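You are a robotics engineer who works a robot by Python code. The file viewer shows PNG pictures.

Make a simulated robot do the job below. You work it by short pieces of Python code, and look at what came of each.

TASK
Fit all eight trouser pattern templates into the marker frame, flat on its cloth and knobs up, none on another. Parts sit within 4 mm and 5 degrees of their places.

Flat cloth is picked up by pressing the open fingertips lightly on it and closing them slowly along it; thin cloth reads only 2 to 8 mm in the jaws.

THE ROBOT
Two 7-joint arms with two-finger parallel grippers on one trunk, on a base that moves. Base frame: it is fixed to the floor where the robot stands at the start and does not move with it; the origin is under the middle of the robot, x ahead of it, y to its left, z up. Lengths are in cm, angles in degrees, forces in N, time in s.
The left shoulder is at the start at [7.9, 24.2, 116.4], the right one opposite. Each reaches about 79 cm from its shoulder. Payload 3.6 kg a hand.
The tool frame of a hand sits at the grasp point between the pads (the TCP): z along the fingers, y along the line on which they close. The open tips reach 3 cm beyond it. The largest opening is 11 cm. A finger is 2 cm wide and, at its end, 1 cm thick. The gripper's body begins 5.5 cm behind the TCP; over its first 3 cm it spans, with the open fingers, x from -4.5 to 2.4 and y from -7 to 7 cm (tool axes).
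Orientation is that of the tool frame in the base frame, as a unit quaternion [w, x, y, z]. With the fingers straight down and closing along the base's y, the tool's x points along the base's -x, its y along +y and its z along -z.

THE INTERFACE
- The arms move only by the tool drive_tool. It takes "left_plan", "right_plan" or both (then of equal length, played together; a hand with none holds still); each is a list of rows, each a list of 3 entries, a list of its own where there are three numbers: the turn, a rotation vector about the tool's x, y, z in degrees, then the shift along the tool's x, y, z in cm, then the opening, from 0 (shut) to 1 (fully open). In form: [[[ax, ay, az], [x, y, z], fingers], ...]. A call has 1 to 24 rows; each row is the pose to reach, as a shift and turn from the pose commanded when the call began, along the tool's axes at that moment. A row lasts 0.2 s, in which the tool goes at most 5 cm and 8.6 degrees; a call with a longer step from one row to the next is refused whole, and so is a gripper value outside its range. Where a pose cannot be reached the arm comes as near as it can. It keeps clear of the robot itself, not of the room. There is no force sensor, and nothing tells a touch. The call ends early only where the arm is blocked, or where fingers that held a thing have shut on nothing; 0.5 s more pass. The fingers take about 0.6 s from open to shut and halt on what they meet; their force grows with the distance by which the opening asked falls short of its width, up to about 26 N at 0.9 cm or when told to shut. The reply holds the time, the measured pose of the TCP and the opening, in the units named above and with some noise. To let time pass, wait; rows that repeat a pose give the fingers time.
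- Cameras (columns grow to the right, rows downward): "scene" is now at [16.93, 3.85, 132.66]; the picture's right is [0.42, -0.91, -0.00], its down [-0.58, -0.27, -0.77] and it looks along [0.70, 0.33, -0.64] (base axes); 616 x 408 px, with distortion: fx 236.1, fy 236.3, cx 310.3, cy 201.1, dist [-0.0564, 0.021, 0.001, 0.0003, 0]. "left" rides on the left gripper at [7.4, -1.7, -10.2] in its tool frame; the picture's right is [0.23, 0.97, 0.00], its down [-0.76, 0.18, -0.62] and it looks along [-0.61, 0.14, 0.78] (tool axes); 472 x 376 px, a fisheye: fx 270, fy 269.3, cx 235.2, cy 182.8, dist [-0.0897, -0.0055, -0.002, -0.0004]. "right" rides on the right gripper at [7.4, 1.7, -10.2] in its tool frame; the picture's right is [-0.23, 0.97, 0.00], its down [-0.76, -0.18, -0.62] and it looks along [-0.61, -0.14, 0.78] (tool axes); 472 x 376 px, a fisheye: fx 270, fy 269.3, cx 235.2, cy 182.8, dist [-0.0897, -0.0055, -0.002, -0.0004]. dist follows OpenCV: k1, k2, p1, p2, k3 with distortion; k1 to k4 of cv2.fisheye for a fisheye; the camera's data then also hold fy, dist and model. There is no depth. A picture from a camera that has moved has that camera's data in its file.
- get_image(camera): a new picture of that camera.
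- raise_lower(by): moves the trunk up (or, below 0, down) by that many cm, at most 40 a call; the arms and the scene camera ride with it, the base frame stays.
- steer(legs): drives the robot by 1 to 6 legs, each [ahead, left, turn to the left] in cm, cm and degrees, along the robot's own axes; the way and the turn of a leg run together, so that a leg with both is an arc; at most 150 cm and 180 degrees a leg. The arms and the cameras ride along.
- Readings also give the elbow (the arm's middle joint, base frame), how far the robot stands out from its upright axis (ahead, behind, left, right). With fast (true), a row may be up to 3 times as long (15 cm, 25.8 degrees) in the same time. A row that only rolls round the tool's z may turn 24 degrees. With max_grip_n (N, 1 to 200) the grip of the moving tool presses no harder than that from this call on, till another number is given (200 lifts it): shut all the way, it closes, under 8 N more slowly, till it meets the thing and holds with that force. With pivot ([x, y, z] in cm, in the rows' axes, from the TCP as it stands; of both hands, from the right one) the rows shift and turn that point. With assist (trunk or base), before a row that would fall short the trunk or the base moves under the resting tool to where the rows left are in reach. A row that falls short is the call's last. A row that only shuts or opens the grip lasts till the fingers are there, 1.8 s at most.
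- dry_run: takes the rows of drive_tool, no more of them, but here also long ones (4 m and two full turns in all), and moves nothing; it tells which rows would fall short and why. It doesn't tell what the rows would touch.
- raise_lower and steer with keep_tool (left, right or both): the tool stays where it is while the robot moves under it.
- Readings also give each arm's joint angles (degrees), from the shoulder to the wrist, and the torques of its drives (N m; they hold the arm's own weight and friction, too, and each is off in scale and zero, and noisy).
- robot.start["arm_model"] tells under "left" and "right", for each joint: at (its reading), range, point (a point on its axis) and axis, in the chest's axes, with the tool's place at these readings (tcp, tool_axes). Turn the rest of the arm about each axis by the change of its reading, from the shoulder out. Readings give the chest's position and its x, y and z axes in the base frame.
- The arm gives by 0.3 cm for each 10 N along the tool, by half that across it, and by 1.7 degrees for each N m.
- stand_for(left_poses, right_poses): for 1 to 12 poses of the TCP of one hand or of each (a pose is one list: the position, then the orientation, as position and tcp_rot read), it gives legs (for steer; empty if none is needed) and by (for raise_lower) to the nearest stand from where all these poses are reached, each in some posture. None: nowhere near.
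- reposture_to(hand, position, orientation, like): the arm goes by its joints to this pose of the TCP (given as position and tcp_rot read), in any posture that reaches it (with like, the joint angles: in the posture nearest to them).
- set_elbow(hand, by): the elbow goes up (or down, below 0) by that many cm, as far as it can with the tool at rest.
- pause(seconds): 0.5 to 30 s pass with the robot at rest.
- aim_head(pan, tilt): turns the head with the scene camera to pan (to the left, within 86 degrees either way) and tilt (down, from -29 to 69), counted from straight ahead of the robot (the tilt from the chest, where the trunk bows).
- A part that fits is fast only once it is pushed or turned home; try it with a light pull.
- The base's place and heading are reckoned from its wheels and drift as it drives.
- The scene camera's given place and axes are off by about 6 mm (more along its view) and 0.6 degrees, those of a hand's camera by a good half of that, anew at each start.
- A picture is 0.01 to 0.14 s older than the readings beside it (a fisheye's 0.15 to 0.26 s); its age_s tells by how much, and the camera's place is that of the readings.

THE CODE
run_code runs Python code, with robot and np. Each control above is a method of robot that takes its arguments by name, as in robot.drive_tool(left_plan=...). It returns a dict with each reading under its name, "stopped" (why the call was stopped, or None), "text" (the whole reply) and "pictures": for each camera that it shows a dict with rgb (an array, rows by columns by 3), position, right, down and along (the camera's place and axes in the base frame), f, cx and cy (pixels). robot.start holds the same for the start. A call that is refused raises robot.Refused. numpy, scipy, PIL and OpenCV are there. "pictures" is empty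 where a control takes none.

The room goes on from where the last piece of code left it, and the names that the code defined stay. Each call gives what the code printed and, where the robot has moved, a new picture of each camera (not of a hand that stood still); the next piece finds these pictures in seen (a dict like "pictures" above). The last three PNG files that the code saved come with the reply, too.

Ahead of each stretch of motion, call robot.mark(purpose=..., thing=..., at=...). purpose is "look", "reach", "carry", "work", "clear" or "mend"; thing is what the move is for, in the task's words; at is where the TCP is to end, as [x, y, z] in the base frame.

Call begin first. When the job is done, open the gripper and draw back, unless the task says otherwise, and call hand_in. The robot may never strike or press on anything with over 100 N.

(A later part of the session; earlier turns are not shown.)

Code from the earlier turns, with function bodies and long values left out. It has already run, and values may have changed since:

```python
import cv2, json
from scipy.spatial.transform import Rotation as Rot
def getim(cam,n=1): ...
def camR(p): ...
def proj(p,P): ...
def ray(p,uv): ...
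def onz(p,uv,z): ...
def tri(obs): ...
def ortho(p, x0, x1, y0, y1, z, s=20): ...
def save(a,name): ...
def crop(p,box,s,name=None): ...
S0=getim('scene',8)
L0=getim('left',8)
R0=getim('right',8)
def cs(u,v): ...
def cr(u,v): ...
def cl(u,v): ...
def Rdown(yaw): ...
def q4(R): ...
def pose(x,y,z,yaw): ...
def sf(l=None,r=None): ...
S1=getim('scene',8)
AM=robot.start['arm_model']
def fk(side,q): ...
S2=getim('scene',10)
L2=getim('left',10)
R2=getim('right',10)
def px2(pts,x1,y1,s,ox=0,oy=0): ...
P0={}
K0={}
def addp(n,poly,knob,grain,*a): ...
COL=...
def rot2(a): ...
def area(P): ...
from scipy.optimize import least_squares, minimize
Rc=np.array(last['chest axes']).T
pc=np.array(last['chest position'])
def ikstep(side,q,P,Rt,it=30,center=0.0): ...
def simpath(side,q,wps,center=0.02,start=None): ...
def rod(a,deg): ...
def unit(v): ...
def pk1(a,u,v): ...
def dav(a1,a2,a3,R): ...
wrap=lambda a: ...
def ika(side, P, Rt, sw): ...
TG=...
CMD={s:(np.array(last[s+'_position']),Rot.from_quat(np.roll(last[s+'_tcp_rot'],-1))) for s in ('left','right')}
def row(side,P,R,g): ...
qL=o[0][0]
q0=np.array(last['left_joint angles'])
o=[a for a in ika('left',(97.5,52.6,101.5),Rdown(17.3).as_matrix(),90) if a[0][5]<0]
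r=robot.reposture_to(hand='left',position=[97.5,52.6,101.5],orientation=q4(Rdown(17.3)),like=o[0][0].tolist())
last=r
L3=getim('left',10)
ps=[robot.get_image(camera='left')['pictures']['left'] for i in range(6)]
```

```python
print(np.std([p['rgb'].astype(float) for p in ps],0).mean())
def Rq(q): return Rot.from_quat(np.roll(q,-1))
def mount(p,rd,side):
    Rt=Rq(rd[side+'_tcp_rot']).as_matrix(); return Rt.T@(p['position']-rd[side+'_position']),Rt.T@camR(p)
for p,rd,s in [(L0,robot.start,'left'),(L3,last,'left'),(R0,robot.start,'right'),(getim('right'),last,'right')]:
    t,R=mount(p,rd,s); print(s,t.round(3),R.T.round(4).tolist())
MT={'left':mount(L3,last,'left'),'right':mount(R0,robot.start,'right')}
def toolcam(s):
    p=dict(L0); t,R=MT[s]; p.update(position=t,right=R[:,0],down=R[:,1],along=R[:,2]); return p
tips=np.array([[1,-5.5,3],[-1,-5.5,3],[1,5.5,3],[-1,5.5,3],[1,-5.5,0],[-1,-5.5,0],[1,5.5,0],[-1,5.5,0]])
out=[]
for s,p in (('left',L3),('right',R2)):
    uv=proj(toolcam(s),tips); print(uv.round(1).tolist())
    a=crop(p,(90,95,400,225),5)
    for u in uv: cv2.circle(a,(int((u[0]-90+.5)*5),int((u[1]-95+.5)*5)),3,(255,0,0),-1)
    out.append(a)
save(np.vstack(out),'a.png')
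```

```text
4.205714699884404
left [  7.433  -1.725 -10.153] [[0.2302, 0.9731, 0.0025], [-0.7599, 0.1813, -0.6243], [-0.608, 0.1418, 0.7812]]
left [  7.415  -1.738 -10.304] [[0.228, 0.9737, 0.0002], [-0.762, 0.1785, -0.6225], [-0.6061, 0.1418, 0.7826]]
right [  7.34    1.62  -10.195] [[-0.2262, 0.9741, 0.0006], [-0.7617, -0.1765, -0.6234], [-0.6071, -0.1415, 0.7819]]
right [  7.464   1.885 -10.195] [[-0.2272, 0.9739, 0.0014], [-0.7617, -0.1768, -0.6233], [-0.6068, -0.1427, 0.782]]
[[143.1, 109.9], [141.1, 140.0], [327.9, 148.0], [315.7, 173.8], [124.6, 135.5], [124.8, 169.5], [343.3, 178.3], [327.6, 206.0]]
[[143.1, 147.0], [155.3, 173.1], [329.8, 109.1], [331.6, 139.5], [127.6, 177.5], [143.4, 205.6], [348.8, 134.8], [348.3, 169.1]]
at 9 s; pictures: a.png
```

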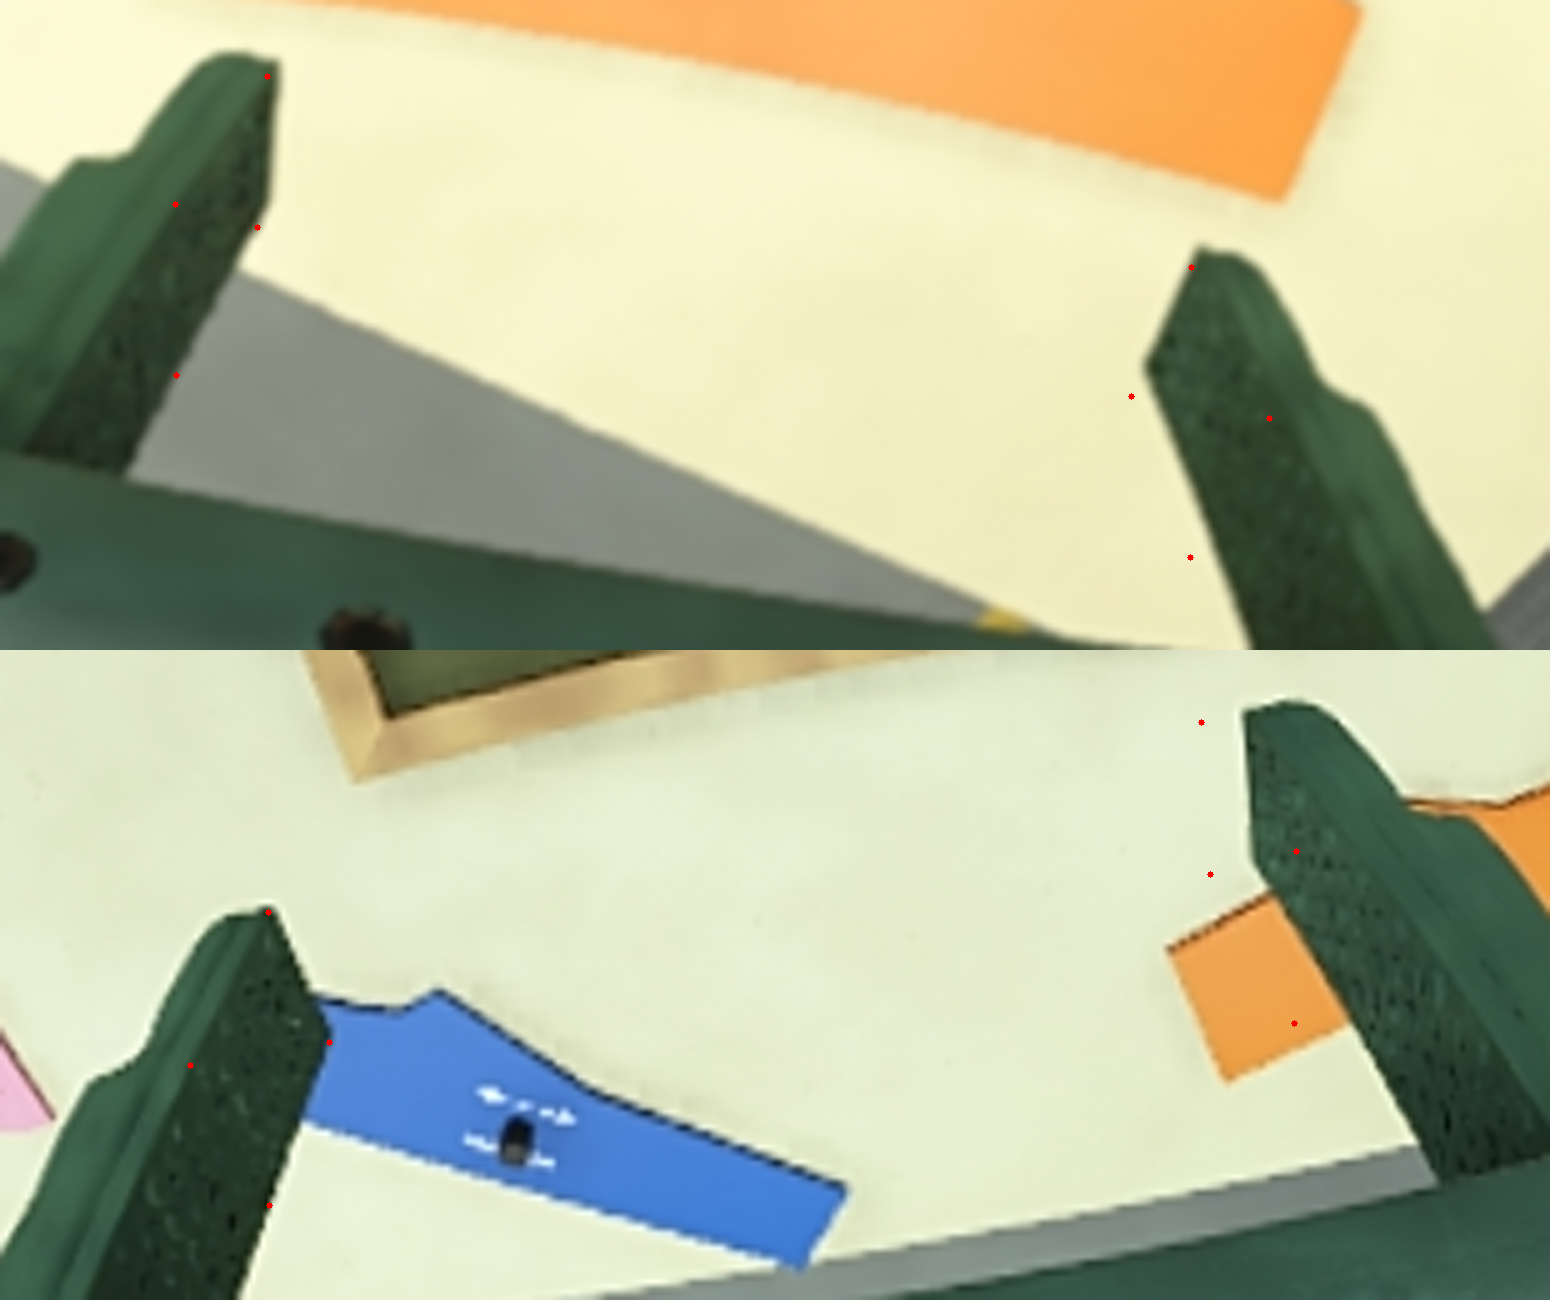

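```python
src=r'''
from scipy.special import ndtr
from scipy.ndimage import map_coordinates
from numpy.lib.stride_tricks import sliding_window_view
import time
def addpar(n,v,s):
    X[n]=np.array(v,float).ravel(); PR[n]=(X[n].copy(),np.broadcast_to(np.array(s,float),X[n].shape).copy())
def rv(v): return cv2.Rodrigues(np.radians(np.array(v,float)))[0]
def Rz(a): return rv([0,0,a])
def vpose(v,X_=None):
    X_=X_ or X; V=VIEWS[v]; c=X_['cam_'+V['cam']]; n=X_['vn_'+v]
    t=V['t']+V['R']@c[:3]+n[:3]; R=rv(n[3:])@V['R']@rv(c[3:])
    if V['base']:
        b=X_[V['base']]; Rb=Rz(b[2]); t=Rb@t+[b[0],b[1],0]; R=Rb@R
    return t,R
def vcam(v):
    t,R=vpose(v); p=dict(VIEWS[v]['p']); p.update(position=t,right=R[:,0],down=R[:,1],along=R[:,2]); return p
def opose(pid,X_=None):
    X_=X_ or X; a=X_[pid]; Z=X_['Z']; k=KIND[pid]
    if k=='held': return a[:3],rv([a[3],a[4],0])@Rz(a[5])
    z={'table':Z[0]+Z[1],'in':Z[0]+Z[3]+Z[1],'frame':Z[0]+Z[2]}[k]
    return np.array([a[0],a[1],z]),Rz(a[2])
def loops(o,X_=None):
    # list of (polygon, sign): sign=+1 if the material is inside
    X_=X_ or X
    if o=='frame':
        a,b,cx,cy,w=X_['sh_frame']
        return [(np.array([[a,b-cy],[a,-b],[-a,-b],[-a,b],[a-cx,b]]),-1),(np.array([[a+w,b+w],[a+w,-b-w],[-a-w,-b-w],[-a-w,b+w]]),1)]
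    return [(X_['sh_'+o].reshape(-1,2),1)]
def edges(o,X_=None):
    A=[];B=[];N=[]
    for P,sg in loops(o,X_):
        Q=np.roll(P,-1,0);d=Q-P; n=np.c_[-d[:,1],d[:,0]]/np.linalg.norm(d,axis=1)[:,None]*sg
        A.append(P);B.append(Q);N.append(n)
    return np.vstack(A),np.vstack(B),np.vstack(N)
def dense(P,step=.5):
    return np.vstack([np.linspace(a,b,max(2,int(np.linalg.norm(b-a)/step)),endpoint=False) for a,b in zip(P,np.roll(P,-1,0))])
def to3(P,z=0): P=np.asarray(P,float); return np.c_[P,np.full(len(P),z)]
def gripmask(side,wd):
    t,R=NM[side];c=X['cam_'+side];t=t+R@c[:3];R=R@rv(c[3:]);p=dict(L0);p.update(position=t,right=R[:,0],down=R[:,1],along=R[:,2])
    m=np.zeros((376,472),np.uint8)
    for sg in(1,-1):
        secs=[(3.1,1.05,1.1),(0.9,1.1,1.3),(0.8,1.15,1.75),(-3.5,1.3,2.0),(-5.5,1.5,2.1)]
        rings=[proj(p,np.array([[x*h,sg*(wd/2+y*th),z] for x in(-1,1) for y in(0,1)])) for z,h,th in secs]
        for a,b in zip(rings,rings[1:]): cv2.fillConvexPoly(m,cv2.convexHull(np.vstack([a,b]).astype(np.int32)),1)
    body={'left':[(0,376),(20,280),(38,212),(58,173),(85,178),(240,207),(402,230),(432,320),(432,376)],'right':[(40,376),(45,310),(68,238),(240,219),(408,188),(440,183),(462,230),(472,290),(472,376)]}[side]
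    cv2.fillPoly(m,[np.array(body,np.int32)],1)
    yy,xx=np.mgrid[:376,:472]; m[np.hypot(xx-235.2,yy-182.8)>257]=1
    return m
def addview(v,cam,p,objs,wd=11,base=None,sn=(0.03,0.04)):
    VIEWS[v]=dict(cam=cam,p=p,t=np.array(p['position']),R=camR(p),objs=dict(objs),wd=wd,base=base)
    addpar('vn_'+v,np.zeros(6),[sn[0]]*3+[sn[1]]*3)
def esf(cam,d):
    s,a,s2=ESF[cam]; return (1+a)*ndtr(d/s)-a*ndtr(d/s2)
def circ(r,n=24): a=np.arange(n)*2*np.pi/n; return np.c_[np.cos(a),np.sin(a)]*r
def knobhull(p,pid):
    t,R=opose(pid);r,h,r2=X['knob']
    return cv2.convexHull(np.round(proj(p,np.vstack([to3(circ(r)),to3(circ(r),h)])@R.T+t)).astype(np.int32))
def infront(p,W): d=W-p['position']; return (d@p['along'])/np.linalg.norm(d,axis=-1)>0.3
def chroma(c): c=np.asarray(c,float); return c/np.maximum(c.sum(-1,keepdims=True),1)
def raygap(P,N,polys):
    best=np.full(len(P),9.)
    for Q in polys:
        for a,b in zip(Q,np.roll(Q,-1,0)):
            d=b-a; den=N[:,0]*d[1]-N[:,1]*d[0]; den=np.where(abs(den)<1e-9,1e-9,den); w=a-P
            t=(w[:,0]*d[1]-w[:,1]*d[0])/den; s=(w[:,0]*N[:,1]-w[:,1]*N[:,0])/den
            ok=(s>=0)&(s<=1)&(t>-.25)&(t<best); best[ok]=t[ok]
    return best
def wpoly(o,pid):
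    t,R=opose(pid); return (to3(loops(o)[0][0])@R.T+t)
def measure(v,search=2.,only=None):
    V=VIEWS[v];p=vcam(v);cam=V['cam'];img=p['rgb'].astype(np.float32);H,Wd=img.shape[:2]
    base=gripmask(cam,V['wd']) if cam!='scene' else np.zeros((H,Wd),np.uint8)
    if 'mask' in V: base=base|V['mask']
    km={}
    for o,pid in V['objs'].items():
        if o!='frame' and infront(p,opose(pid)[0]): km[o]=knobhull(p,pid)
    pz=dict(p);pz.update(position=np.zeros(3),right=[1,0,0],down=[0,1,0],along=[0,0,1])
    sig=ESF[cam][0];aw=2.0*sig+0.8;st=.1
    for o,pid in V['objs'].items():
        if only and o not in only: continue
        MEAS.pop((v,o),None)
        if o in V.get('skip',()): continue
        t,R=opose(pid);m=base.copy()
        for o2,pid2 in V['objs'].items():
            if o2!=o and KIND[pid2]=='held' and X[pid2][2]>t[2]+.25:
                t2,R2=opose(pid2)
                for dz in(0,-X['Z'][1]): cv2.fillPoly(m,[np.round(proj(p,to3(dense(loops(o2)[0][0]),dz)@R2.T+t2)).astype(np.int32)],1)
        for o2 in km:
            if o2!=o: cv2.fillConvexPoly(m,km[o2],1)
        mk=cv2.dilate(m,np.ones((5,5),np.uint8))
        if o in km: cv2.fillConvexPoly(m,km[o],1)
        m=cv2.dilate(m,np.ones((5,5),np.uint8))
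        A,B,N=edges(o);S=[]
        pxcm=np.linalg.norm(t-p['position'])/p['f']
        for i,(a,b,n) in enumerate(zip(A,B,N)):
            L=np.linalg.norm(b-a);mg=min(max(.25,2.2*pxcm),L*.4)
            dep=X['Z'][1] if o!='frame' else (X['Z'][2]-X['Z'][3] if i<5 else X['Z'][2])
            for s in np.linspace(mg,L-mg,max(2,int((L-2*mg)/max(.3,2.5*pxcm))+1)): q=a+(b-a)*s/L; S.append([i,q[0],q[1],0,n[0],n[1],dep])
        if o!='frame' and KIND[pid]!='held':
            r,h,r2=X['knob'];c=R.T@(p['position']-t);c=unit(c[:2])
            for n in circ(1,20):
                if n@c>.05: S.append([-1,*(n*r),0,*n,0])
                elif n@c<-.05: S.append([-2,*(n*r2),h,*n,0])
        S=np.array(S);Wp=S[:,1:4]@R.T+t;Nw=to3(S[:,4:6])@R.T;Tw=np.cross([0,0,1],Nw)
        U=proj(p,Wp);Ti=proj(p,Wp+.01*Tw)-U;Ti/=np.linalg.norm(Ti,axis=1)[:,None];Ni=np.c_[-Ti[:,1],Ti[:,0]]
        sc=np.sum((proj(p,Wp+.01*Nw)-U)*Ni,1)*100;Ni*=np.sign(sc)[:,None];sc=abs(sc)
        w=np.maximum(0,np.sum((proj(p,Wp-S[:,6:7]*[0,0,1])-U)*Ni,1))
        nb=[]
        if KIND[pid]!='table':
            for o2,pid2 in V['objs'].items():
                if o2!=o and KIND[pid2]!='table' and abs(opose(pid2)[0][2]-t[2])<.45:
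                    Q=wpoly(o2,pid2);cp=p['position'];nb.append((cp+(Q-cp)*((t[2]-cp[2])/(Q[:,2]-cp[2]))[:,None])[:,:2])
        gp=raygap(Wp[:,:2],Nw[:,:2],nb)*sc; gp[S[:,0]<0]=99
        ref=chroma(REF.get((cam,o),COL.get(o)));out=[]
        fr=infront(p,Wp)
        for j in range(len(S)):
            if not fr[j]: continue
            narrow=gp[j]<w[j]+aw+1.5*sig
            wide=(w[j]>2*aw and not narrow) or (narrow and gp[j]>2*aw)
            ww=0 if wide else (max(gp[j],.3) if narrow else w[j])
            ends=U[j]+np.outer([-aw-1,0,ww+aw+1],Ni[j])
            if ends.min()<2 or ends[:,0].max()>Wd-3 or ends[:,1].max()>H-3: continue
            e=np.round(ends).astype(int)
            if (mk if S[j,0]<0 else m)[e[:,1],e[:,0]].any(): continue
            ns=int(search/st);best=None
            if narrow and not wide: cand=[(-1,x) for x in ww+np.arange(-1.5,1.6,.25) if x>.2]
            elif ww>.05: cand=[(k,ww) for k in ((.2,.3,.4,.5,.6) if ww>2*sig else (KS,))]
            else: cand=[(0,0)]
            d=np.arange(-aw,ww+aw+1e-6+(.7 if narrow and not wide else 0),st);s=d[0]+(np.arange(len(d)+2*ns)-ns)*st
            g=(U[j]+s[None,:,None]*Ni[j]+np.array([-1.2,-.6,0,.6,1.2])[:,None,None]*Ti[j]*(.5 if S[j,0]<0 else 1)).astype(np.float32)
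            pr=cv2.remap(img,g[...,0],g[...,1],cv2.INTER_CUBIC,borderMode=cv2.BORDER_REPLICATE).mean(0)
            D=sliding_window_view(pr,len(d),axis=0) # shift,3,nd
            sd=np.sqrt(D.var(2).mean(1))
            for k,x in cand:
                E0=esf(cam,d);E1=esf(cam,d-x);M=np.c_[1-E0+max(k,0)*(E0-E1),E1]
                Dd=D-DARK[None,:,None]*(E0-E1) if k<0 else D
                c=Dd@np.linalg.pinv(M).T;rms=np.sqrt(((Dd-c@M.T)**2).mean((1,2)))
                q=(rms+1.5)/(sd+1e-3)
                if S[j,0]<0: q[(c[:,:,0].mean(1)>110)|(np.linalg.norm(chroma(c[:,:,1])-ref,axis=1)>.13)|(c[:,:,0].mean(1)>c[:,:,1].mean(1))]=9
                else: q[(np.linalg.norm(chroma(c[:,:,0])-ref,axis=1)>(.04 if o=='white' else .09))|(c[:,:,0].max(1)<(110 if o!='white' else 180))]=9
                i=q.argmin()
                if best is None or q[i]<best[0]: best=(q[i],i)
            if best[0]<.36 and 0<best[1]<2*ns: out.append([S[j,0],*(U[j]+(best[1]-ns)*st*Ni[j]),sc[j],best[0]])
        if len(out)>=4:
            out=np.array(out);MEAS[v,o]=dict(i=out[:,0].astype(int),uv=out[:,1:3],sc=out[:,3],q=out[:,4],ray=ray(pz,out[:,1:3]))
def eres(v,o,X_):
    M=MEAS[v,o];tc,Rc_=vpose(v,X_);t,R=opose(VIEWS[v]['objs'][o],X_)
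    c=R.T@(tc-t);d=M['ray']@(R.T@Rc_).T;i=M['i'];r,h,r2=X_['knob']
    z=np.where(i==-2,h,0);q=(c+d*((z-c[2])/d[:,2])[:,None])[:,:2]
    A,B,N=edges(o,X_);ii=np.maximum(i,0)
    e=np.sum((q-A[ii])*N[ii],1)
    e=np.where(i<0,np.linalg.norm(q,axis=1)-np.where(i==-2,r2,r),e)
    return e*M['sc']-np.where(i<0,X_['eb_'+VIEWS[v]['cam']][1],X_['eb_'+VIEWS[v]['cam']][0])
def tipres(side,X_):
    t,R=NM[side];c=X_['cam_'+side];t=t+R@c[:3];R=R@rv(c[3:]);p=dict(L0);p.update(position=t,right=R[:,0],down=R[:,1],along=R[:,2])
    dg,z,h=X_['tip'];T=np.array(TIPS[side])
    return (proj(p,np.c_[T[:,0]*h,T[:,1]+np.sign(T[:,1])*dg,np.full(len(T),z)])-T[:,2:]).ravel()
def solve(it=4,free=None,views=None,cs=.5,verbose=False):
    global COV,IDX
    blocks=[]
    for (v,o) in MEAS:
        if views and v not in views: continue
        V=VIEWS[v];deps=['cam_'+V['cam'],'eb_'+V['cam'],'vn_'+v,'Z','knob','sh_'+o,V['objs'][o]]+([V['base']] if V['base'] else [])
        blocks.append((lambda X_,v=v,o=o:eres(v,o,X_),deps,V.get('sig',.5),cs))
    for s in TIPS: blocks.append((lambda X_,s=s:tipres(s,X_),['cam_'+s,'tip'],.5,5))
    blocks+=EXTRA
    names=[n for n in X if free is None or n in free];IDX={};k=0
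    for n in names: IDX[n]=np.arange(k,k+len(X[n]));k+=len(X[n])
    for _ in range(it):
        Hh=np.zeros((k,k));g=np.zeros(k)
        for n in names: i=IDX[n];Hh[i,i]+=1/PR[n][1]**2;g[i]+=(X[n]-PR[n][0])/PR[n][1]**2
        for f,deps,sg,c_ in blocks:
            deps=[n for n in deps if n in IDX]
            if not deps: continue
            r0=f(X);J=[]
            for n in deps:
                for j in range(len(X[n])):
                    X[n][j]+=1e-4;J.append((f(X)-r0)/1e-4);X[n][j]-=1e-4
            J=np.array(J);w=1/(1+(r0/c_)**2)/sg**2;i=np.concatenate([IDX[n] for n in deps])
            Hh[np.ix_(i,i)]+=(J*w)@J.T;g[i]+=(J*w)@r0
        dx=-np.linalg.solve(Hh,g)
        for n in names: X[n]+=dx[IDX[n]]
    COV=np.linalg.inv(Hh)
def sd(n): return np.sqrt(np.diag(COV)[IDX[n]])
def report(names=(),views=None):
    for v in (views or VIEWS):
        s=[(o,eres(v,o,X)) for (v2,o) in MEAS if v2==v]
        print(v,' '.join('%s:%d/%.2f'%(o[:3],len(r),1.48*np.median(abs(r))) for o,r in s),X['vn_'+v].round(2))
    for n in names: print(n,X[n].round(3),'+-',sd(n).round(3) if n in IDX else '')
def overlay(v,box=None,s=3,name='ov.png',lines=True):
    p=vcam(v);box=box or (0,0,p['rgb'].shape[1],260 if VIEWS[v]['cam']!='scene' else 340);a=np.clip(crop(p,box,s),0,255).astype(np.uint8).copy()
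    f=lambda u:np.round(((u-box[:2]+.5)*s-.5)*16).astype(np.int32)
    for o,pid in VIEWS[v]['objs'].items():
        t,R=opose(pid)
        if lines:
          for P,_ in loops(o):
            W=to3(dense(P))@R.T+t;ok=infront(p,W);u=f(proj(p,W))
            for i in range(len(u)):
                if ok[i] and ok[i-1]: cv2.line(a,tuple(u[i-1].tolist()),tuple(u[i].tolist()),(255,0,255),1,cv2.LINE_AA,4)
        if (v,o) in MEAS:
            for u,r in zip(MEAS[v,o]['uv'],eres(v,o,X)): cv2.circle(a,tuple(f(u).tolist()),24,(0,255,0) if abs(r)<.7 else (255,0,0),-1,cv2.LINE_AA,4)
    if name: save(a,name)
    return a
'''
open('ba.py','w').write(src); exec(src)
np.set_printoptions(suppress=True,linewidth=160)
X={};PR={};VIEWS={};MEAS={};KIND={};EXTRA=[];REF={};KS=.35;DARK=np.array([40.,40,25])
COL['frame']=(205,168,108)
ESF={'left':(1.05,0,2),'right':(.65,.3,1.3),'scene':(.6,.3,1.3)}
NM={}
for s,sg in(('left',1),('right',-1)):
    al=unit([-.607,.1417*sg,.782]);rt=unit([.1417*sg,.607,0]);NM[s]=(np.array([7.4,-1.72*sg,-10.2]),np.c_[rt,np.cross(al,rt),al])
c5=lambda u,v:[90+(u+.5)/5-.5,95+(v+.5)/5-.5]
TIPS={'left':[[1,-5.5]+c5(280,60),[-1,-5.5]+c5(270,203),[1,5.5]+c5(1198,245),[-1,5.5]+c5(1144,365)],'right':[[1,-5.5]+c5(272,255),[-1,-5.5]+c5(331,385),[1,5.5]+c5(1242,61),[-1,5.5]+c5(1253,210)]}
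addpar('tip',[0,3,1],[.04,.05,.06])
addpar('cam_left',np.zeros(6),[.35,.35,.5,.35,.35,.35]);addpar('cam_right',np.zeros(6),[.35,.35,.5,.35,.35,.35]);addpar('cam_scene',np.zeros(6),[.6,.6,1,.6,.6,.6])
for c in ESF: addpar('eb_'+c,[0,0],[.1,.3])
addpar('Z',[84,.5,.7,.1],[3,.3,.4,.2]);addpar('knob',[.75,2.2,.72],[.2,.5,.2]);addpar('base0',[0,0,0],[1,1,1])
CUR={}
for n in P0:
    addpar('sh_'+n,P0[n]-K0[n],.4);addpar(n+'0',[*K0[n],0],[3,3,3]);KIND[n+'0']='table';CUR[n]=n+'0'
addpar('sh_frame',[9.87,16.9,1.8,1.85,2.0],.5);addpar('frame0',[73.05,30.35,-.45],3);KIND['frame0']='frame';CUR['frame']='frame0'
print(edges('white'))
addview('S2','scene',S2,CUR)
t0=time.time();measure('S2');print(time.time()-t0);report(); overlay('S2',(30,110,520,330),3)
```

```text
(array([[ 3.38888889,  2.88888889],
       [ 2.19444444, -1.83333333],
       [-0.22222222, -3.30555556],
       [-3.44444444, -2.55555556],
       [-2.02777778,  2.94444444]]), array([[ 2.19444444, -1.83333333],
       [-0.22222222, -3.30555556],
       [-3.44444444, -2.55555556],
       [-2.02777778,  2.94444444],
       [ 3.38888889,  2.88888889]]), array([[ 0.96946788, -0.24521835],
       [ 0.52025832, -0.85400894],
       [-0.22669873, -0.97396493],
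       [-0.96839174,  0.24943424],
       [ 0.01025587,  0.99994741]]))
0.27724695205688477
S2 ora:98/0.37 blu:83/0.44 tea:37/0.29 yel:37/0.30 pur:49/0.30 pin:29/0.59 red:40/0.15 whi:35/0.44 fra:338/0.52 [0. 0. 0. 0. 0. 0.]
at 9 s; pictures: ov.png
```

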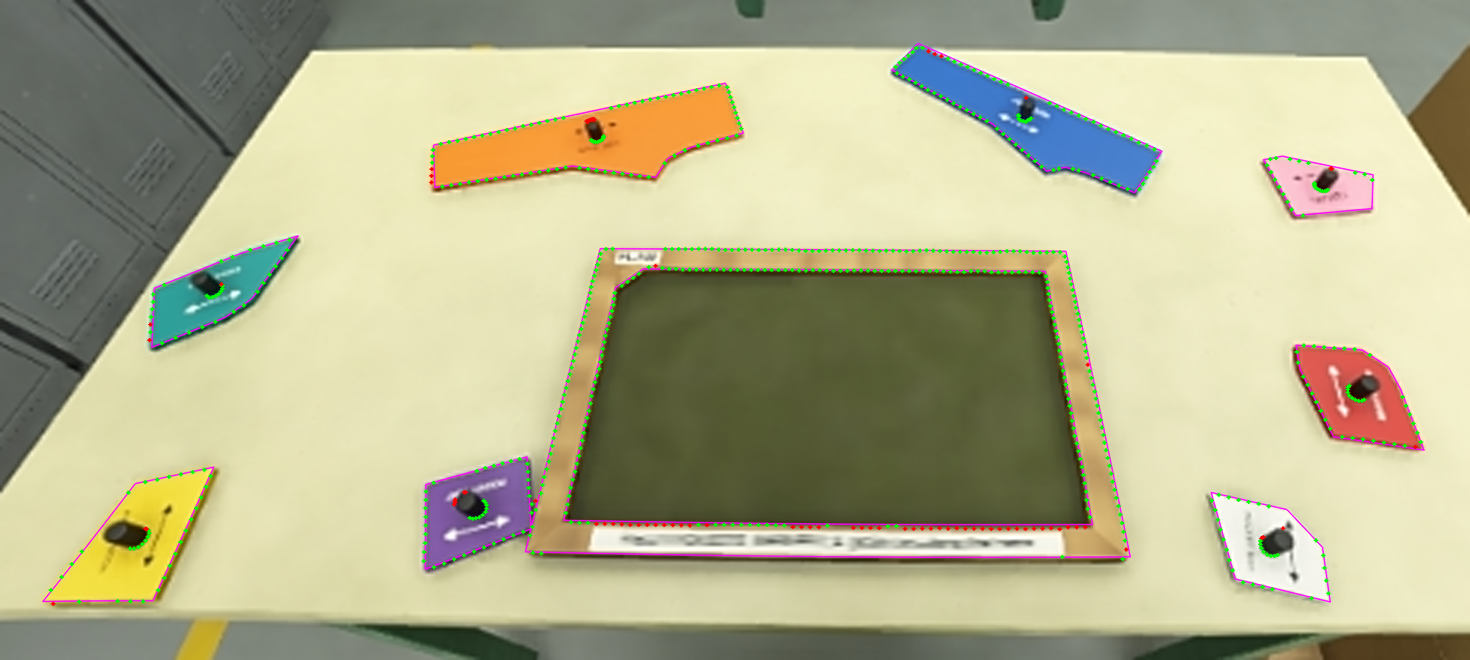

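```python
src=src.replace("            if not fr[j]: continue\n","            if not fr[j]: continue\n            if o=='frame' and ((S[j,0] in(2,7) and abs(S[j,2])<15.3 and (sc[j]<11 or S[j,0]==7)) or (S[j,0]==5 and S[j,2]>13.5) or (S[j,0]==0 and S[j,2]>13.5 and sc[j]<8)): continue\n")
exec(src)
addview('R2','right',R2,CUR);addview('L2','left',L2,CUR);addview('L3','left',L3,CUR)
addview('L0','left',L0,CUR,base='base0');addview('R0','right',R0,CUR,base='base0');addview('S1','scene',S1,CUR,base='base0');addview('S0','scene',S0,CUR,base='base0')
def ptblock(v,o,loc,uv):
    def f(X_):
        t,R=opose(VIEWS[v]['objs'][o]);return proj(vcam(v),R@np.array(loc)+t)-np.array(uv)
    V=VIEWS[v];return (f,['cam_'+V['cam'],'vn_'+v,'Z',V['objs'][o]]+([V['base']] if V['base'] else []),.7,50)
kb=(0,0,1.1);FL=(11.87,18.9,0);FR=(11.87,-18.9,0);NL=(-11.87,18.9,0);NR=(-11.87,-18.9,0)
EXTRA=[ptblock(*a) for a in [('R2','white',kb,(76,31)),('R2','red',kb,(58,100)),('R2','pink',kb,(81,183)),('R2','blue',kb,(193,193)),('R2','frame',FR,(161,121)),('R2','frame',FL,(370,83)),('L2','teal',kb,(285,106)),('L2','frame',FL,(114,95)),('L3','orange',kb,(234.3,77)),('L3','teal',kb,(456,106)),
('R0','white',kb,cr(413,313)),('R0','red',kb,cr(204,574)),('R0','purple',kb,cr(1338,207)),('L0','white',kb,cl(193,185)),('L0','red',kb,cl(120,307)),('L0','purple',kb,cl(1072,367)),('S0','white',kb,cs(998,536)),('S0','red',kb,cs(1172,476)),('S0','purple',kb,cs(383,315))]]
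solve(6);print([b[0](X).round(1).tolist() for b in EXTRA])
GN=['cam_left','cam_right','cam_scene','tip','Z','knob','sh_frame','frame0','base0','eb_left','eb_right','eb_scene']
report(GN)
for v in VIEWS: measure(v,3)
EXTRA=[];solve(4,cs=1)
for v in VIEWS: measure(v,1.5)
t0=time.time();solve(4);print(time.time()-t0);report(GN+[n+'0' for n in P0])
save(np.vstack([overlay('L3',name=None),overlay('R2',name=None)]),'ov.png')
```

```text
[[0.6, 0.4], [-1.0, -0.1], [-0.5, 0.4], [0.5, -0.1], [0.2, -0.7], [-0.3, 0.6], [-0.3, -0.0], [-0.8, 0.1], [0.1, -0.2], [0.2, 0.1], [0.4, -0.2], [0.5, -0.2], [-0.1, 0.3], [0.3, -0.1], [0.2, 0.1], [0.1, -0.1], [0.7, 0.3], [0.7, -0.1], [0.1, 0.1]]
S2 ora:98/0.07 blu:83/0.11 tea:37/0.08 yel:37/0.06 pur:49/0.11 pin:29/0.09 red:40/0.08 whi:35/0.08 fra:338/0.15 [ 0.    0.01 -0.    0.02 -0.01  0.01]
R2  [ 0.   -0.    0.   -0.01 -0.   -0.01]
L2  [ 0.   -0.01  0.   -0.02 -0.   -0.01]
L3  [-0.  0.  0.  0.  0.  0.]
L0  [-0.    0.   -0.    0.01  0.    0.  ]
R0  [ 0.    0.01 -0.    0.01  0.    0.01]
S1  [0. 0. 0. 0. 0. 0.]
S0  [ 0.   -0.01  0.   -0.02 -0.   -0.02]
cam_left [-0.092  0.35  -0.2    0.034 -0.264  0.322] +- [0.048 0.065 0.114 0.197 0.144 0.112]
cam_right [-0.346  0.089  0.673 -0.042 -0.017 -0.025] +- [0.05  0.059 0.108 0.185 0.163 0.105]
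cam_scene [ 0.181  0.621 -0.891  0.089 -0.027 -0.347] +- [0.182 0.183 0.157 0.149 0.139 0.105]
tip [0.024 2.998 0.948] +- [0.036 0.049 0.013]
Z [83.824  0.394  0.886  0.1  ] +- [0.288 0.25  0.271 0.2  ]
knob [0.677 2.356 0.46 ] +- [0.048 0.071 0.052]
sh_frame [10.062 17.003  2.025  2.02   1.943] +- [0.053 0.084 0.217 0.234 0.041]
frame0 [72.193 30.18  -0.226] +- [0.133 0.099 0.126]
base0 [-0.051  0.506 -0.207] +- [0.152 0.244 0.172]
eb_left [0. 0.] +- [0.1 0.3]
eb_right [0. 0.] +- [0.1 0.3]
eb_scene [ 0.078 -0.186] +- [0.078 0.21 ]
0.5175142288208008
S2 ora:93/0.11 blu:80/0.13 tea:39/0.12 yel:40/0.11 pur:52/0.20 pin:36/0.08 red:47/0.13 whi:44/0.11 fra:282/0.13 [ 0.02  0.01  0.03  0.02 -0.04 -0.02]
R2 ora:52/460.32 blu:67/194.46 tea:6/384.36 whi:6/37.59 fra:172/434.78 [-0.   -0.   -0.   -0.01 -0.    0.01]
L2 ora:33/199.40 tea:19/519.91 fra:126/136.88 [ 0.01 -0.    0.    0.   -0.01  0.01]
L3 ora:60/255.67 tea:6/190.97 [-0.02  0.   -0.01  0.    0.03 -0.  ]
L0 pur:6/310.24 red:6/163.87 fra:5/273.05 [ 0.   -0.    0.   -0.   -0.01  0.  ]
R0 red:27/323.05 fra:44/279.98 [ 0.   -0.    0.01  0.01 -0.01 -0.  ]
S1 ora:57/0.10 blu:34/0.12 tea:23/0.12 yel:21/0.13 pur:22/0.23 pin:27/0.10 red:38/0.19 whi:35/0.14 fra:164/0.14 [-0.03  0.02 -0.    0.03  0.02  0.03]
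S0 ora:55/0.11 blu:45/0.16 tea:20/0.20 yel:17/0.20 pur:20/0.27 pin:31/0.12 red:39/0.16 whi:37/0.15 fra:163/0.15 [ 0.02 -0.01 -0.02 -0.05 -0.   -0.03]
cam_left [-0.292  0.188 -0.137 -0.466  0.414  0.312] +- [0.068 0.055 0.112 0.144 0.217 0.104]
cam_right [-0.515 -0.098  0.682 -0.752  0.56   0.129] +- [0.05  0.054 0.106 0.161 0.167 0.092]
cam_scene [ 0.369  0.118 -1.531  0.169 -0.211 -0.417] +- [0.126 0.14  0.137 0.058 0.09  0.096]
tip [0.009 3.01  0.949] +- [0.036 0.049 0.013]
Z [85.144  0.387  0.921  0.1  ] +- [0.344 0.239 0.24  0.2  ]
knob [0.717 2.029 0.478] +- [0.026 0.042 0.032]
sh_frame [ 9.934 16.816  1.898  1.961  1.941] +- [0.041 0.062 0.201 0.145 0.025]
frame0 [72.162 30.138 -0.124] +- [0.072 0.112 0.128]
base0 [ 0.386  0.573 -0.153] +- [0.163 0.135 0.059]
eb_left [-0.026  0.001] +- [0.091 0.3  ]
eb_right [-0.035  0.026] +- [0.084 0.3  ]
eb_scene [ 0.063 -0.493] +- [0.041 0.083]
orange0 [97.409 52.249  0.358] +- [0.128 0.129 0.737]
blue0 [100.429  12.123   0.724] +- [0.152 0.173 0.779]
teal0 [80.097 80.13   0.327] +- [0.129 0.174 1.761]
yellow0 [60.807 74.94   0.036] +- [0.109 0.164 1.893]
purple0 [63.091 53.161  0.477] +- [0.083 0.116 2.019]
pink0 [ 92.024 -13.426   0.745] +- [0.158 0.23  1.861]
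red0 [71.803 -8.184  0.52 ] +- [0.127 0.205 1.916]
white0 [61.088  1.866  0.47 ] +- [0.114 0.175 2.095]
at 9 s; pictures: ov.png
```

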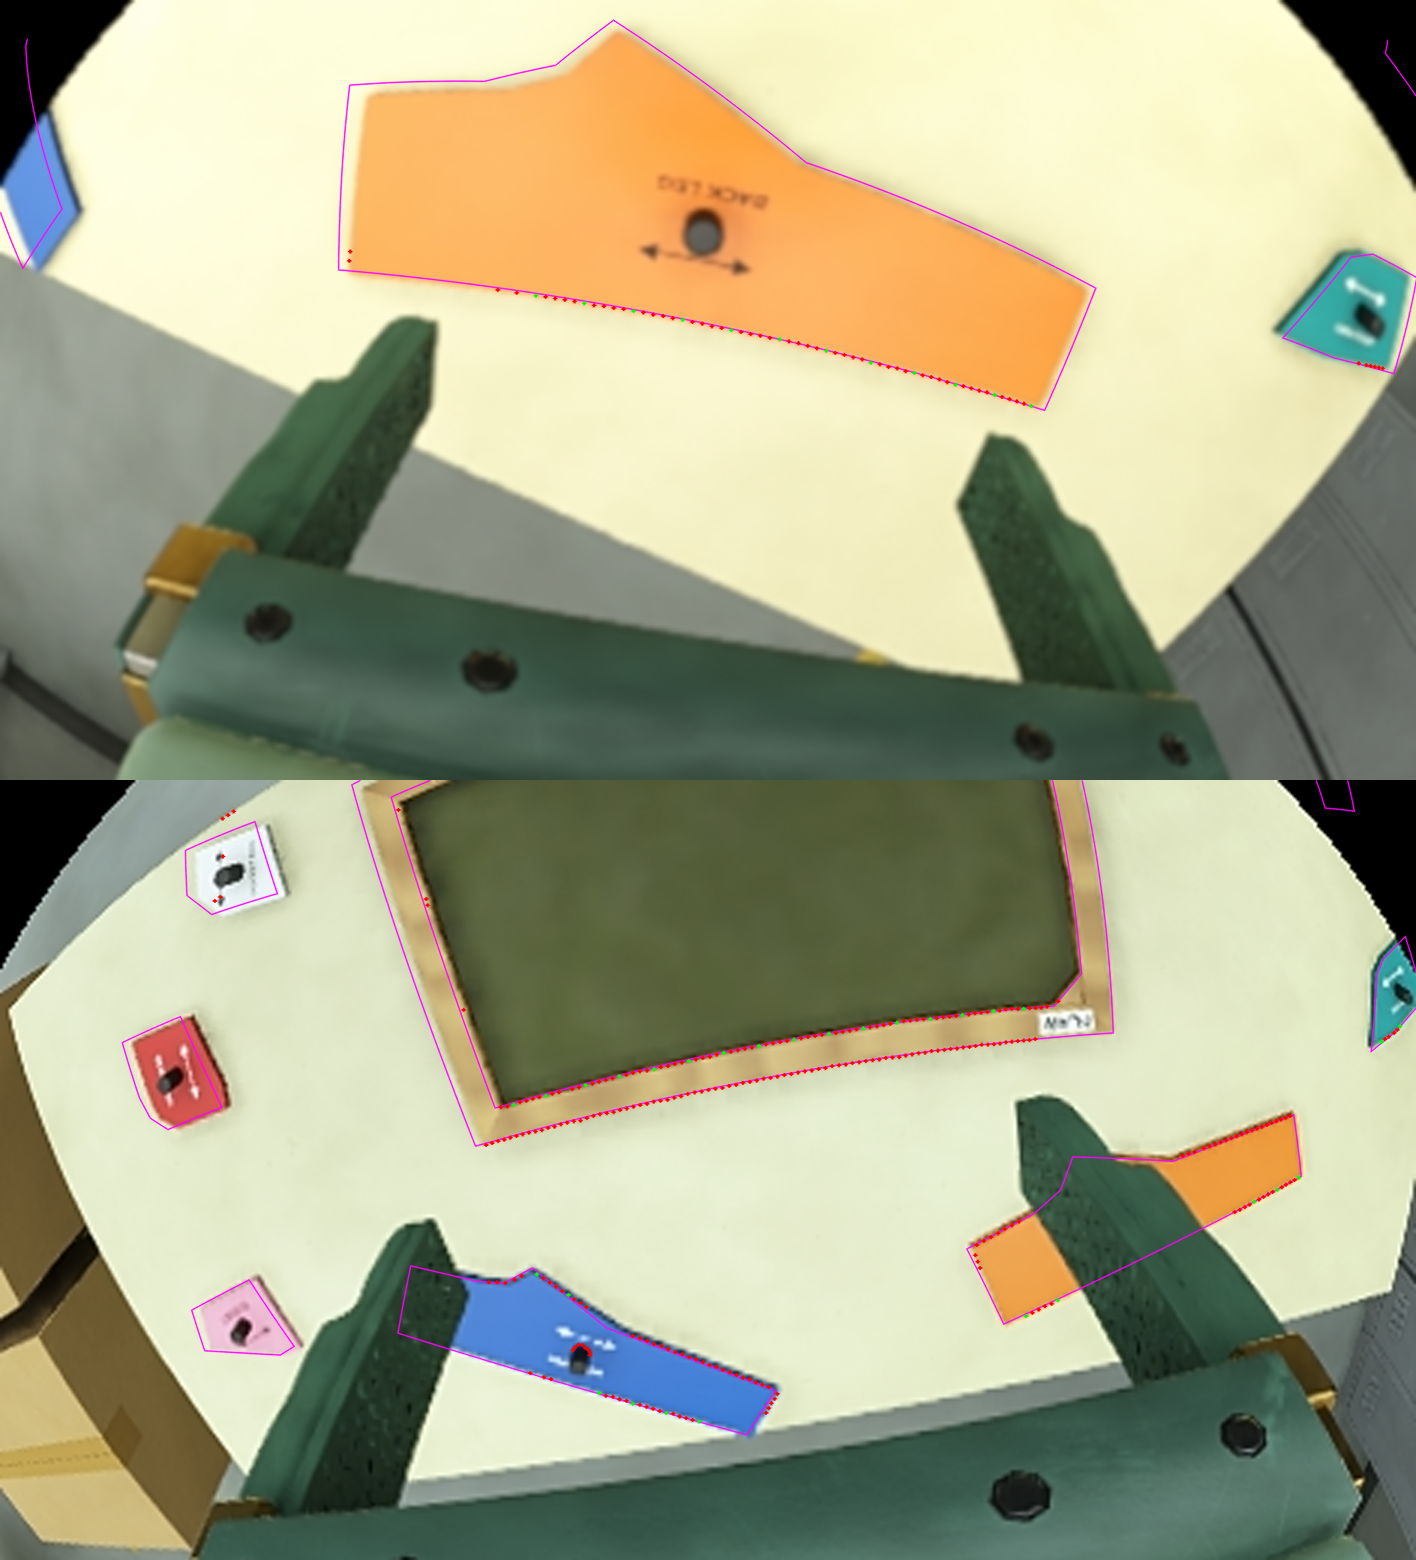

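```python
_ray=ray
def ray(p,uv): return _ray(p,np.array(uv,float).copy(order='C'))
for n in X: X[n][:]=PR[n][0]
MEAS.clear();measure('S2')
EXTRA=[ptblock(*a) for a in [('R2','white',kb,(76,31)),('R2','red',kb,(58,100)),('R2','pink',kb,(81,183)),('R2','blue',kb,(193,193)),('R2','frame',FR,(161,121)),('R2','frame',FL,(370,83)),('L2','teal',kb,(285,106)),('L2','frame',FL,(114,95)),('L3','orange',kb,(234.3,77)),('L3','teal',kb,(456,106)),
('R0','white',kb,cr(413,313)),('R0','red',kb,cr(204,574)),('R0','purple',kb,cr(1338,207)),('L0','white',kb,cl(193,185)),('L0','red',kb,cl(120,307)),('L0','purple',kb,cl(1072,367)),('S0','white',kb,cs(998,536)),('S0','red',kb,cs(1172,476)),('S0','purple',kb,cs(383,315))]]
solve(6)
for v in VIEWS: measure(v,3)
solve(4,cs=1);EXTRA=[]
for k in range(2):
    for v in VIEWS: measure(v,1.5)
    solve(4)
report(GN+[n+'0' for n in P0])
save(np.vstack([overlay('L3',name=None),overlay('R2',name=None)]),'ov.png')
```

```text
S2 ora:101/0.13 blu:86/0.12 tea:40/0.21 yel:51/0.06 pur:54/0.14 pin:40/0.06 red:47/0.16 whi:47/0.15 fra:284/0.13 [ 0.    0.03 -0.    0.03 -0.01  0.  ]
R2 ora:71/0.10 blu:93/0.15 tea:14/0.16 pin:32/0.18 red:57/0.11 whi:61/0.15 fra:349/0.11 [ 0.05 -0.02 -0.01 -0.04 -0.02 -0.01]
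L2 ora:53/0.21 blu:45/0.20 tea:61/0.25 yel:24/0.09 pur:5/0.23 fra:177/0.21 [-0.01  0.01  0.03 -0.01 -0.02  0.01]
L3 ora:237/0.09 blu:23/0.21 tea:72/0.21 [-0.04 -0.02 -0.03 -0.03  0.04 -0.  ]
L0 pur:57/0.22 pin:6/0.09 red:28/0.20 whi:34/0.48 fra:38/0.22 [ 0.01  0.01 -0.    0.02 -0.01  0.  ]
R0 ora:5/0.11 pur:19/0.18 red:53/0.21 whi:52/0.16 fra:95/0.10 [-0.01  0.02  0.01  0.05  0.    0.01]
S1 ora:61/0.12 blu:32/0.12 tea:23/0.14 yel:24/0.19 pur:25/0.17 pin:28/0.14 red:41/0.27 whi:38/0.13 fra:172/0.13 [-0.01 -0.01  0.02  0.01 -0.01 -0.01]
S0 ora:60/0.13 blu:46/0.14 tea:21/0.16 yel:20/0.13 pur:23/0.23 pin:33/0.15 red:42/0.15 whi:37/0.13 fra:170/0.12 [ 0.02 -0.01 -0.01 -0.05  0.   -0.01]
cam_left [-0.109  0.346 -0.242  0.047 -0.195  0.372] +- [0.022 0.042 0.091 0.075 0.05  0.055]
cam_right [-0.337  0.079  0.711 -0.066 -0.05   0.024] +- [0.022 0.038 0.089 0.062 0.056 0.055]
cam_scene [ 0.379  0.635 -1.269  0.167 -0.088 -0.418] +- [0.056 0.061 0.089 0.04  0.051 0.054]
tip [0.025 3.007 0.948] +- [0.031 0.049 0.013]
Z [83.963  0.369  0.933  0.1  ] +- [0.26  0.239 0.24  0.2  ]
knob [0.678 1.804 0.707] +- [0.018 0.035 0.018]
sh_frame [10.073 17.05   2.03   2.057  1.964] +- [0.018 0.02  0.091 0.093 0.016]
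frame0 [72.137 30.06  -0.142] +- [0.05  0.034 0.064]
base0 [-0.277  0.37  -0.179] +- [0.07  0.069 0.041]
eb_left [ 0.039 -0.486] +- [0.04  0.091]
eb_right [ 0.071 -0.362] +- [0.038 0.08 ]
eb_scene [ 0.083 -0.392] +- [0.026 0.058]
orange0 [97.681 52.378  0.27 ] +- [0.063 0.035 0.693]
blue0 [100.863  11.709   0.609] +- [0.085 0.06  0.753]
teal0 [80.24  80.635  0.089] +- [0.065 0.056 1.647]
yellow0 [60.695 75.394  0.292] +- [0.062 0.065 1.836]
purple0 [62.94  53.356  0.533] +- [0.053 0.047 1.991]
pink0 [ 92.321 -14.172   0.317] +- [0.094 0.085 1.851]
red0 [71.781 -8.807  0.16 ] +- [0.077 0.071 1.794]
white0 [60.909  1.44   0.478] +- [0.067 0.06  2.022]
at 9 s; pictures: ov.png
```

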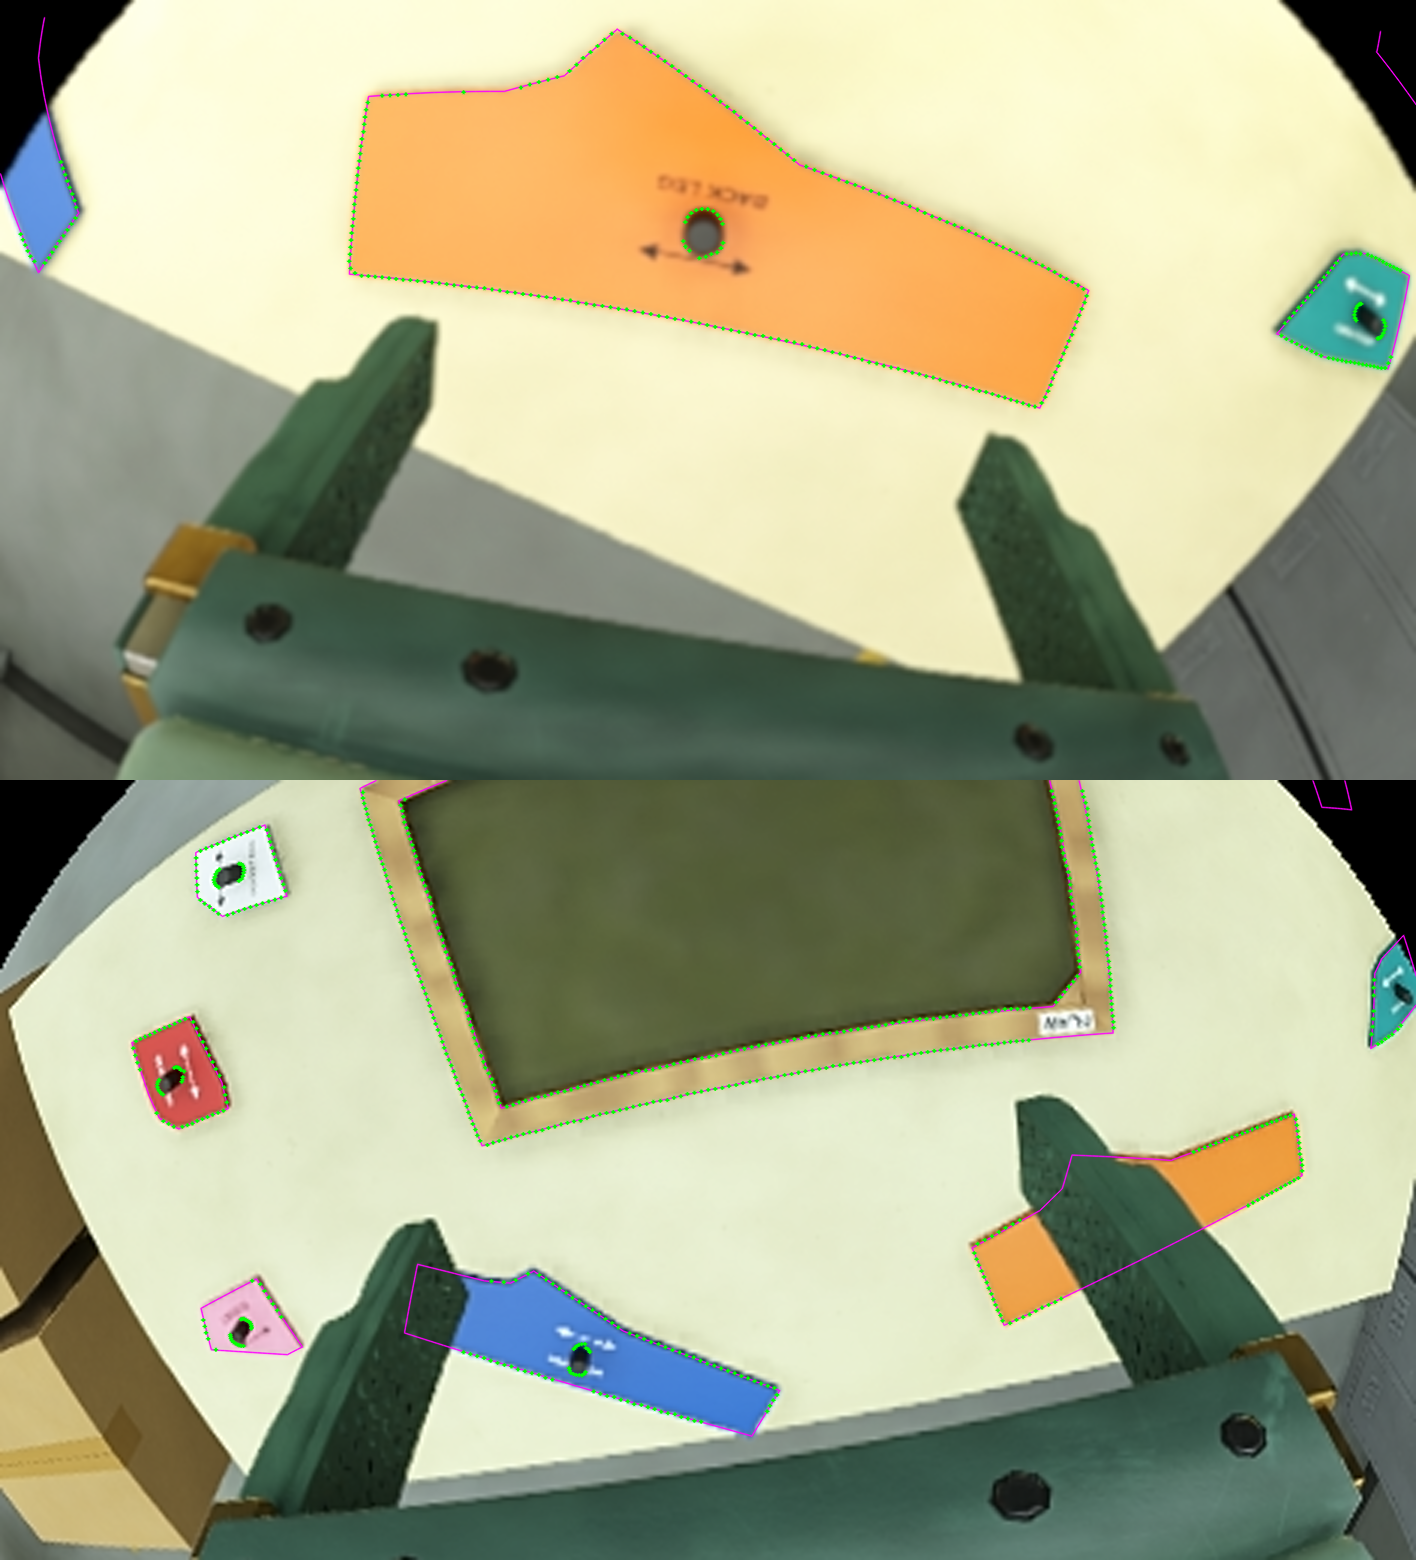

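```python
def sdist(Pts,Q):
    A=Q;B=np.roll(Q,-1,0);d=B-A;w=Pts[:,None]-A;t=np.clip((w*d).sum(2)/(d*d).sum(1),0,1)
    D=np.linalg.norm(w-t[...,None]*d,axis=2).min(1)
    y=Pts[:,1:2];x=Pts[:,0:1]
    with np.errstate(all='ignore'): ins=(((A[:,1]>y)!=(B[:,1]>y))&(x<A[:,0]+(y-A[:,1])/d[:,1]*d[:,0])).sum(1)%2==1
    return np.where(ins,-D,D)
def place(n,a): return loops(n)[0][0]@rot2(a[2]).T+np.array(a[:2])
def gaps(polys,F):
    out={};ns=list(polys)
    for i,a in enumerate(ns):
        out[a,'frame']=-sdist(polys[a],F)
        for b in ns[i+1:]: out[a,b]=np.r_[sdist(polys[a],polys[b]),sdist(polys[b],polys[a])]
    return out
LAY=dict(orange=[6,-3.7,-17.3],blue=[-6.6,4.3,-144.2],teal=[-1,-12.4,153.8],yellow=[.3,5.4,82.8],purple=[-7.2,-13.6,163],pink=[-1.2,-2.6,-12.7],red=[-.3,13.2,-81],white=[6.6,14.2,104])
def layout(fixed={},L0_=None,beta=25):
    L=dict(L0_ or LAY);L.update(fixed);ns=[n for n in L if n not in fixed];F=loops('frame')[0][0]
    def f(x,b):
        for i,n in enumerate(ns): L[n]=x[3*i:3*i+3]*[1,1,10]
        g=np.concatenate(list(gaps({n:place(n,L[n]) for n in L},F).values())); return np.maximum(0,.6-g)**2 if b==0 else np.exp(-b*(np.clip(g,-.5,2)-.2)/2)
    x=np.concatenate([np.array(L[n])/[1,1,10] for n in ns])
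    for b in(0,beta): x=least_squares(f,x,args=(b,),max_nfev=40).x
    f(x,0);return {n:np.array(L[n]) for n in L}
def drawlay(L,name='lay.png'):
    F=loops('frame')[0][0];img=np.full((920,1500,3),(205,168,108),np.uint8);T=lambda P:np.round((np.c_[-P[:,1],-P[:,0]]*42+[750,460])*16).astype(np.int32)
    cv2.fillPoly(img,[T(F)],(30,40,20),cv2.LINE_AA,4)
    for n in L: cv2.fillPoly(img,[T(place(n,L[n]))],COL[n],cv2.LINE_AA,4);cv2.fillPoly(img,[T(circ(.66)+L[n][:2])],(0,0,0),cv2.LINE_AA,4)
    if name: save(img,name)
    print({k[0][:3]+'-'+k[1][:3]:round(float(g.min()),2) for k,g in gaps({n:place(n,L[n]) for n in L},F).items() if g.min()<.9})
t0=time.time();LAY=layout();print(time.time()-t0,{n:LAY[n].round(2).tolist() for n in LAY});drawlay(LAY)
def centroid(P): Q=np.roll(P,-1,0);c=P[:,0]*Q[:,1]-Q[:,0]*P[:,1];return ((P+Q)*c[:,None]).sum(0)/3/c.sum()
print({n:centroid(loops(n)[0][0]).round(2).tolist() for n in LAY})
```

```text
2.517487049102783 {'orange': [6.14, -3.76, -17.53], 'blue': [-6.68, 4.29, -144.36], 'teal': [-1.51, -12.4, 153.02], 'yellow': [0.59, 5.23, 80.8], 'purple': [-7.19, -13.59, 162.73], 'pink': [-1.07, -2.5, -11.85], 'red': [0.21, 13.19, -81.07], 'white': [6.56, 14.18, 103.93]}
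{'ora-fra': 0.09, 'ora-tea': 0.17, 'ora-yel': 0.14, 'ora-pin': 0.17, 'ora-red': 0.15, 'ora-whi': 0.15, 'blu-fra': 0.09, 'blu-tea': 0.18, 'blu-yel': 0.18, 'blu-pur': 0.16, 'blu-pin': 0.15, 'blu-red': 0.13, 'tea-fra': 0.11, 'tea-pur': 0.13, 'tea-pin': 0.09, 'yel-pin': 0.1, 'yel-red': 0.14, 'pur-fra': 0.1, 'red-fra': 0.1, 'red-whi': 0.14, 'whi-fra': 0.11}
{'orange': [-0.01, 0.02], 'blue': [0.04, -0.01], 'teal': [0.02, -0.03], 'yellow': [-0.03, -0.02], 'purple': [0.04, 0.0], 'pink': [-0.03, -0.0], 'red': [0.0, 0.03], 'white': [0.02, -0.02]}
at 9 s; pictures: lay.png
```

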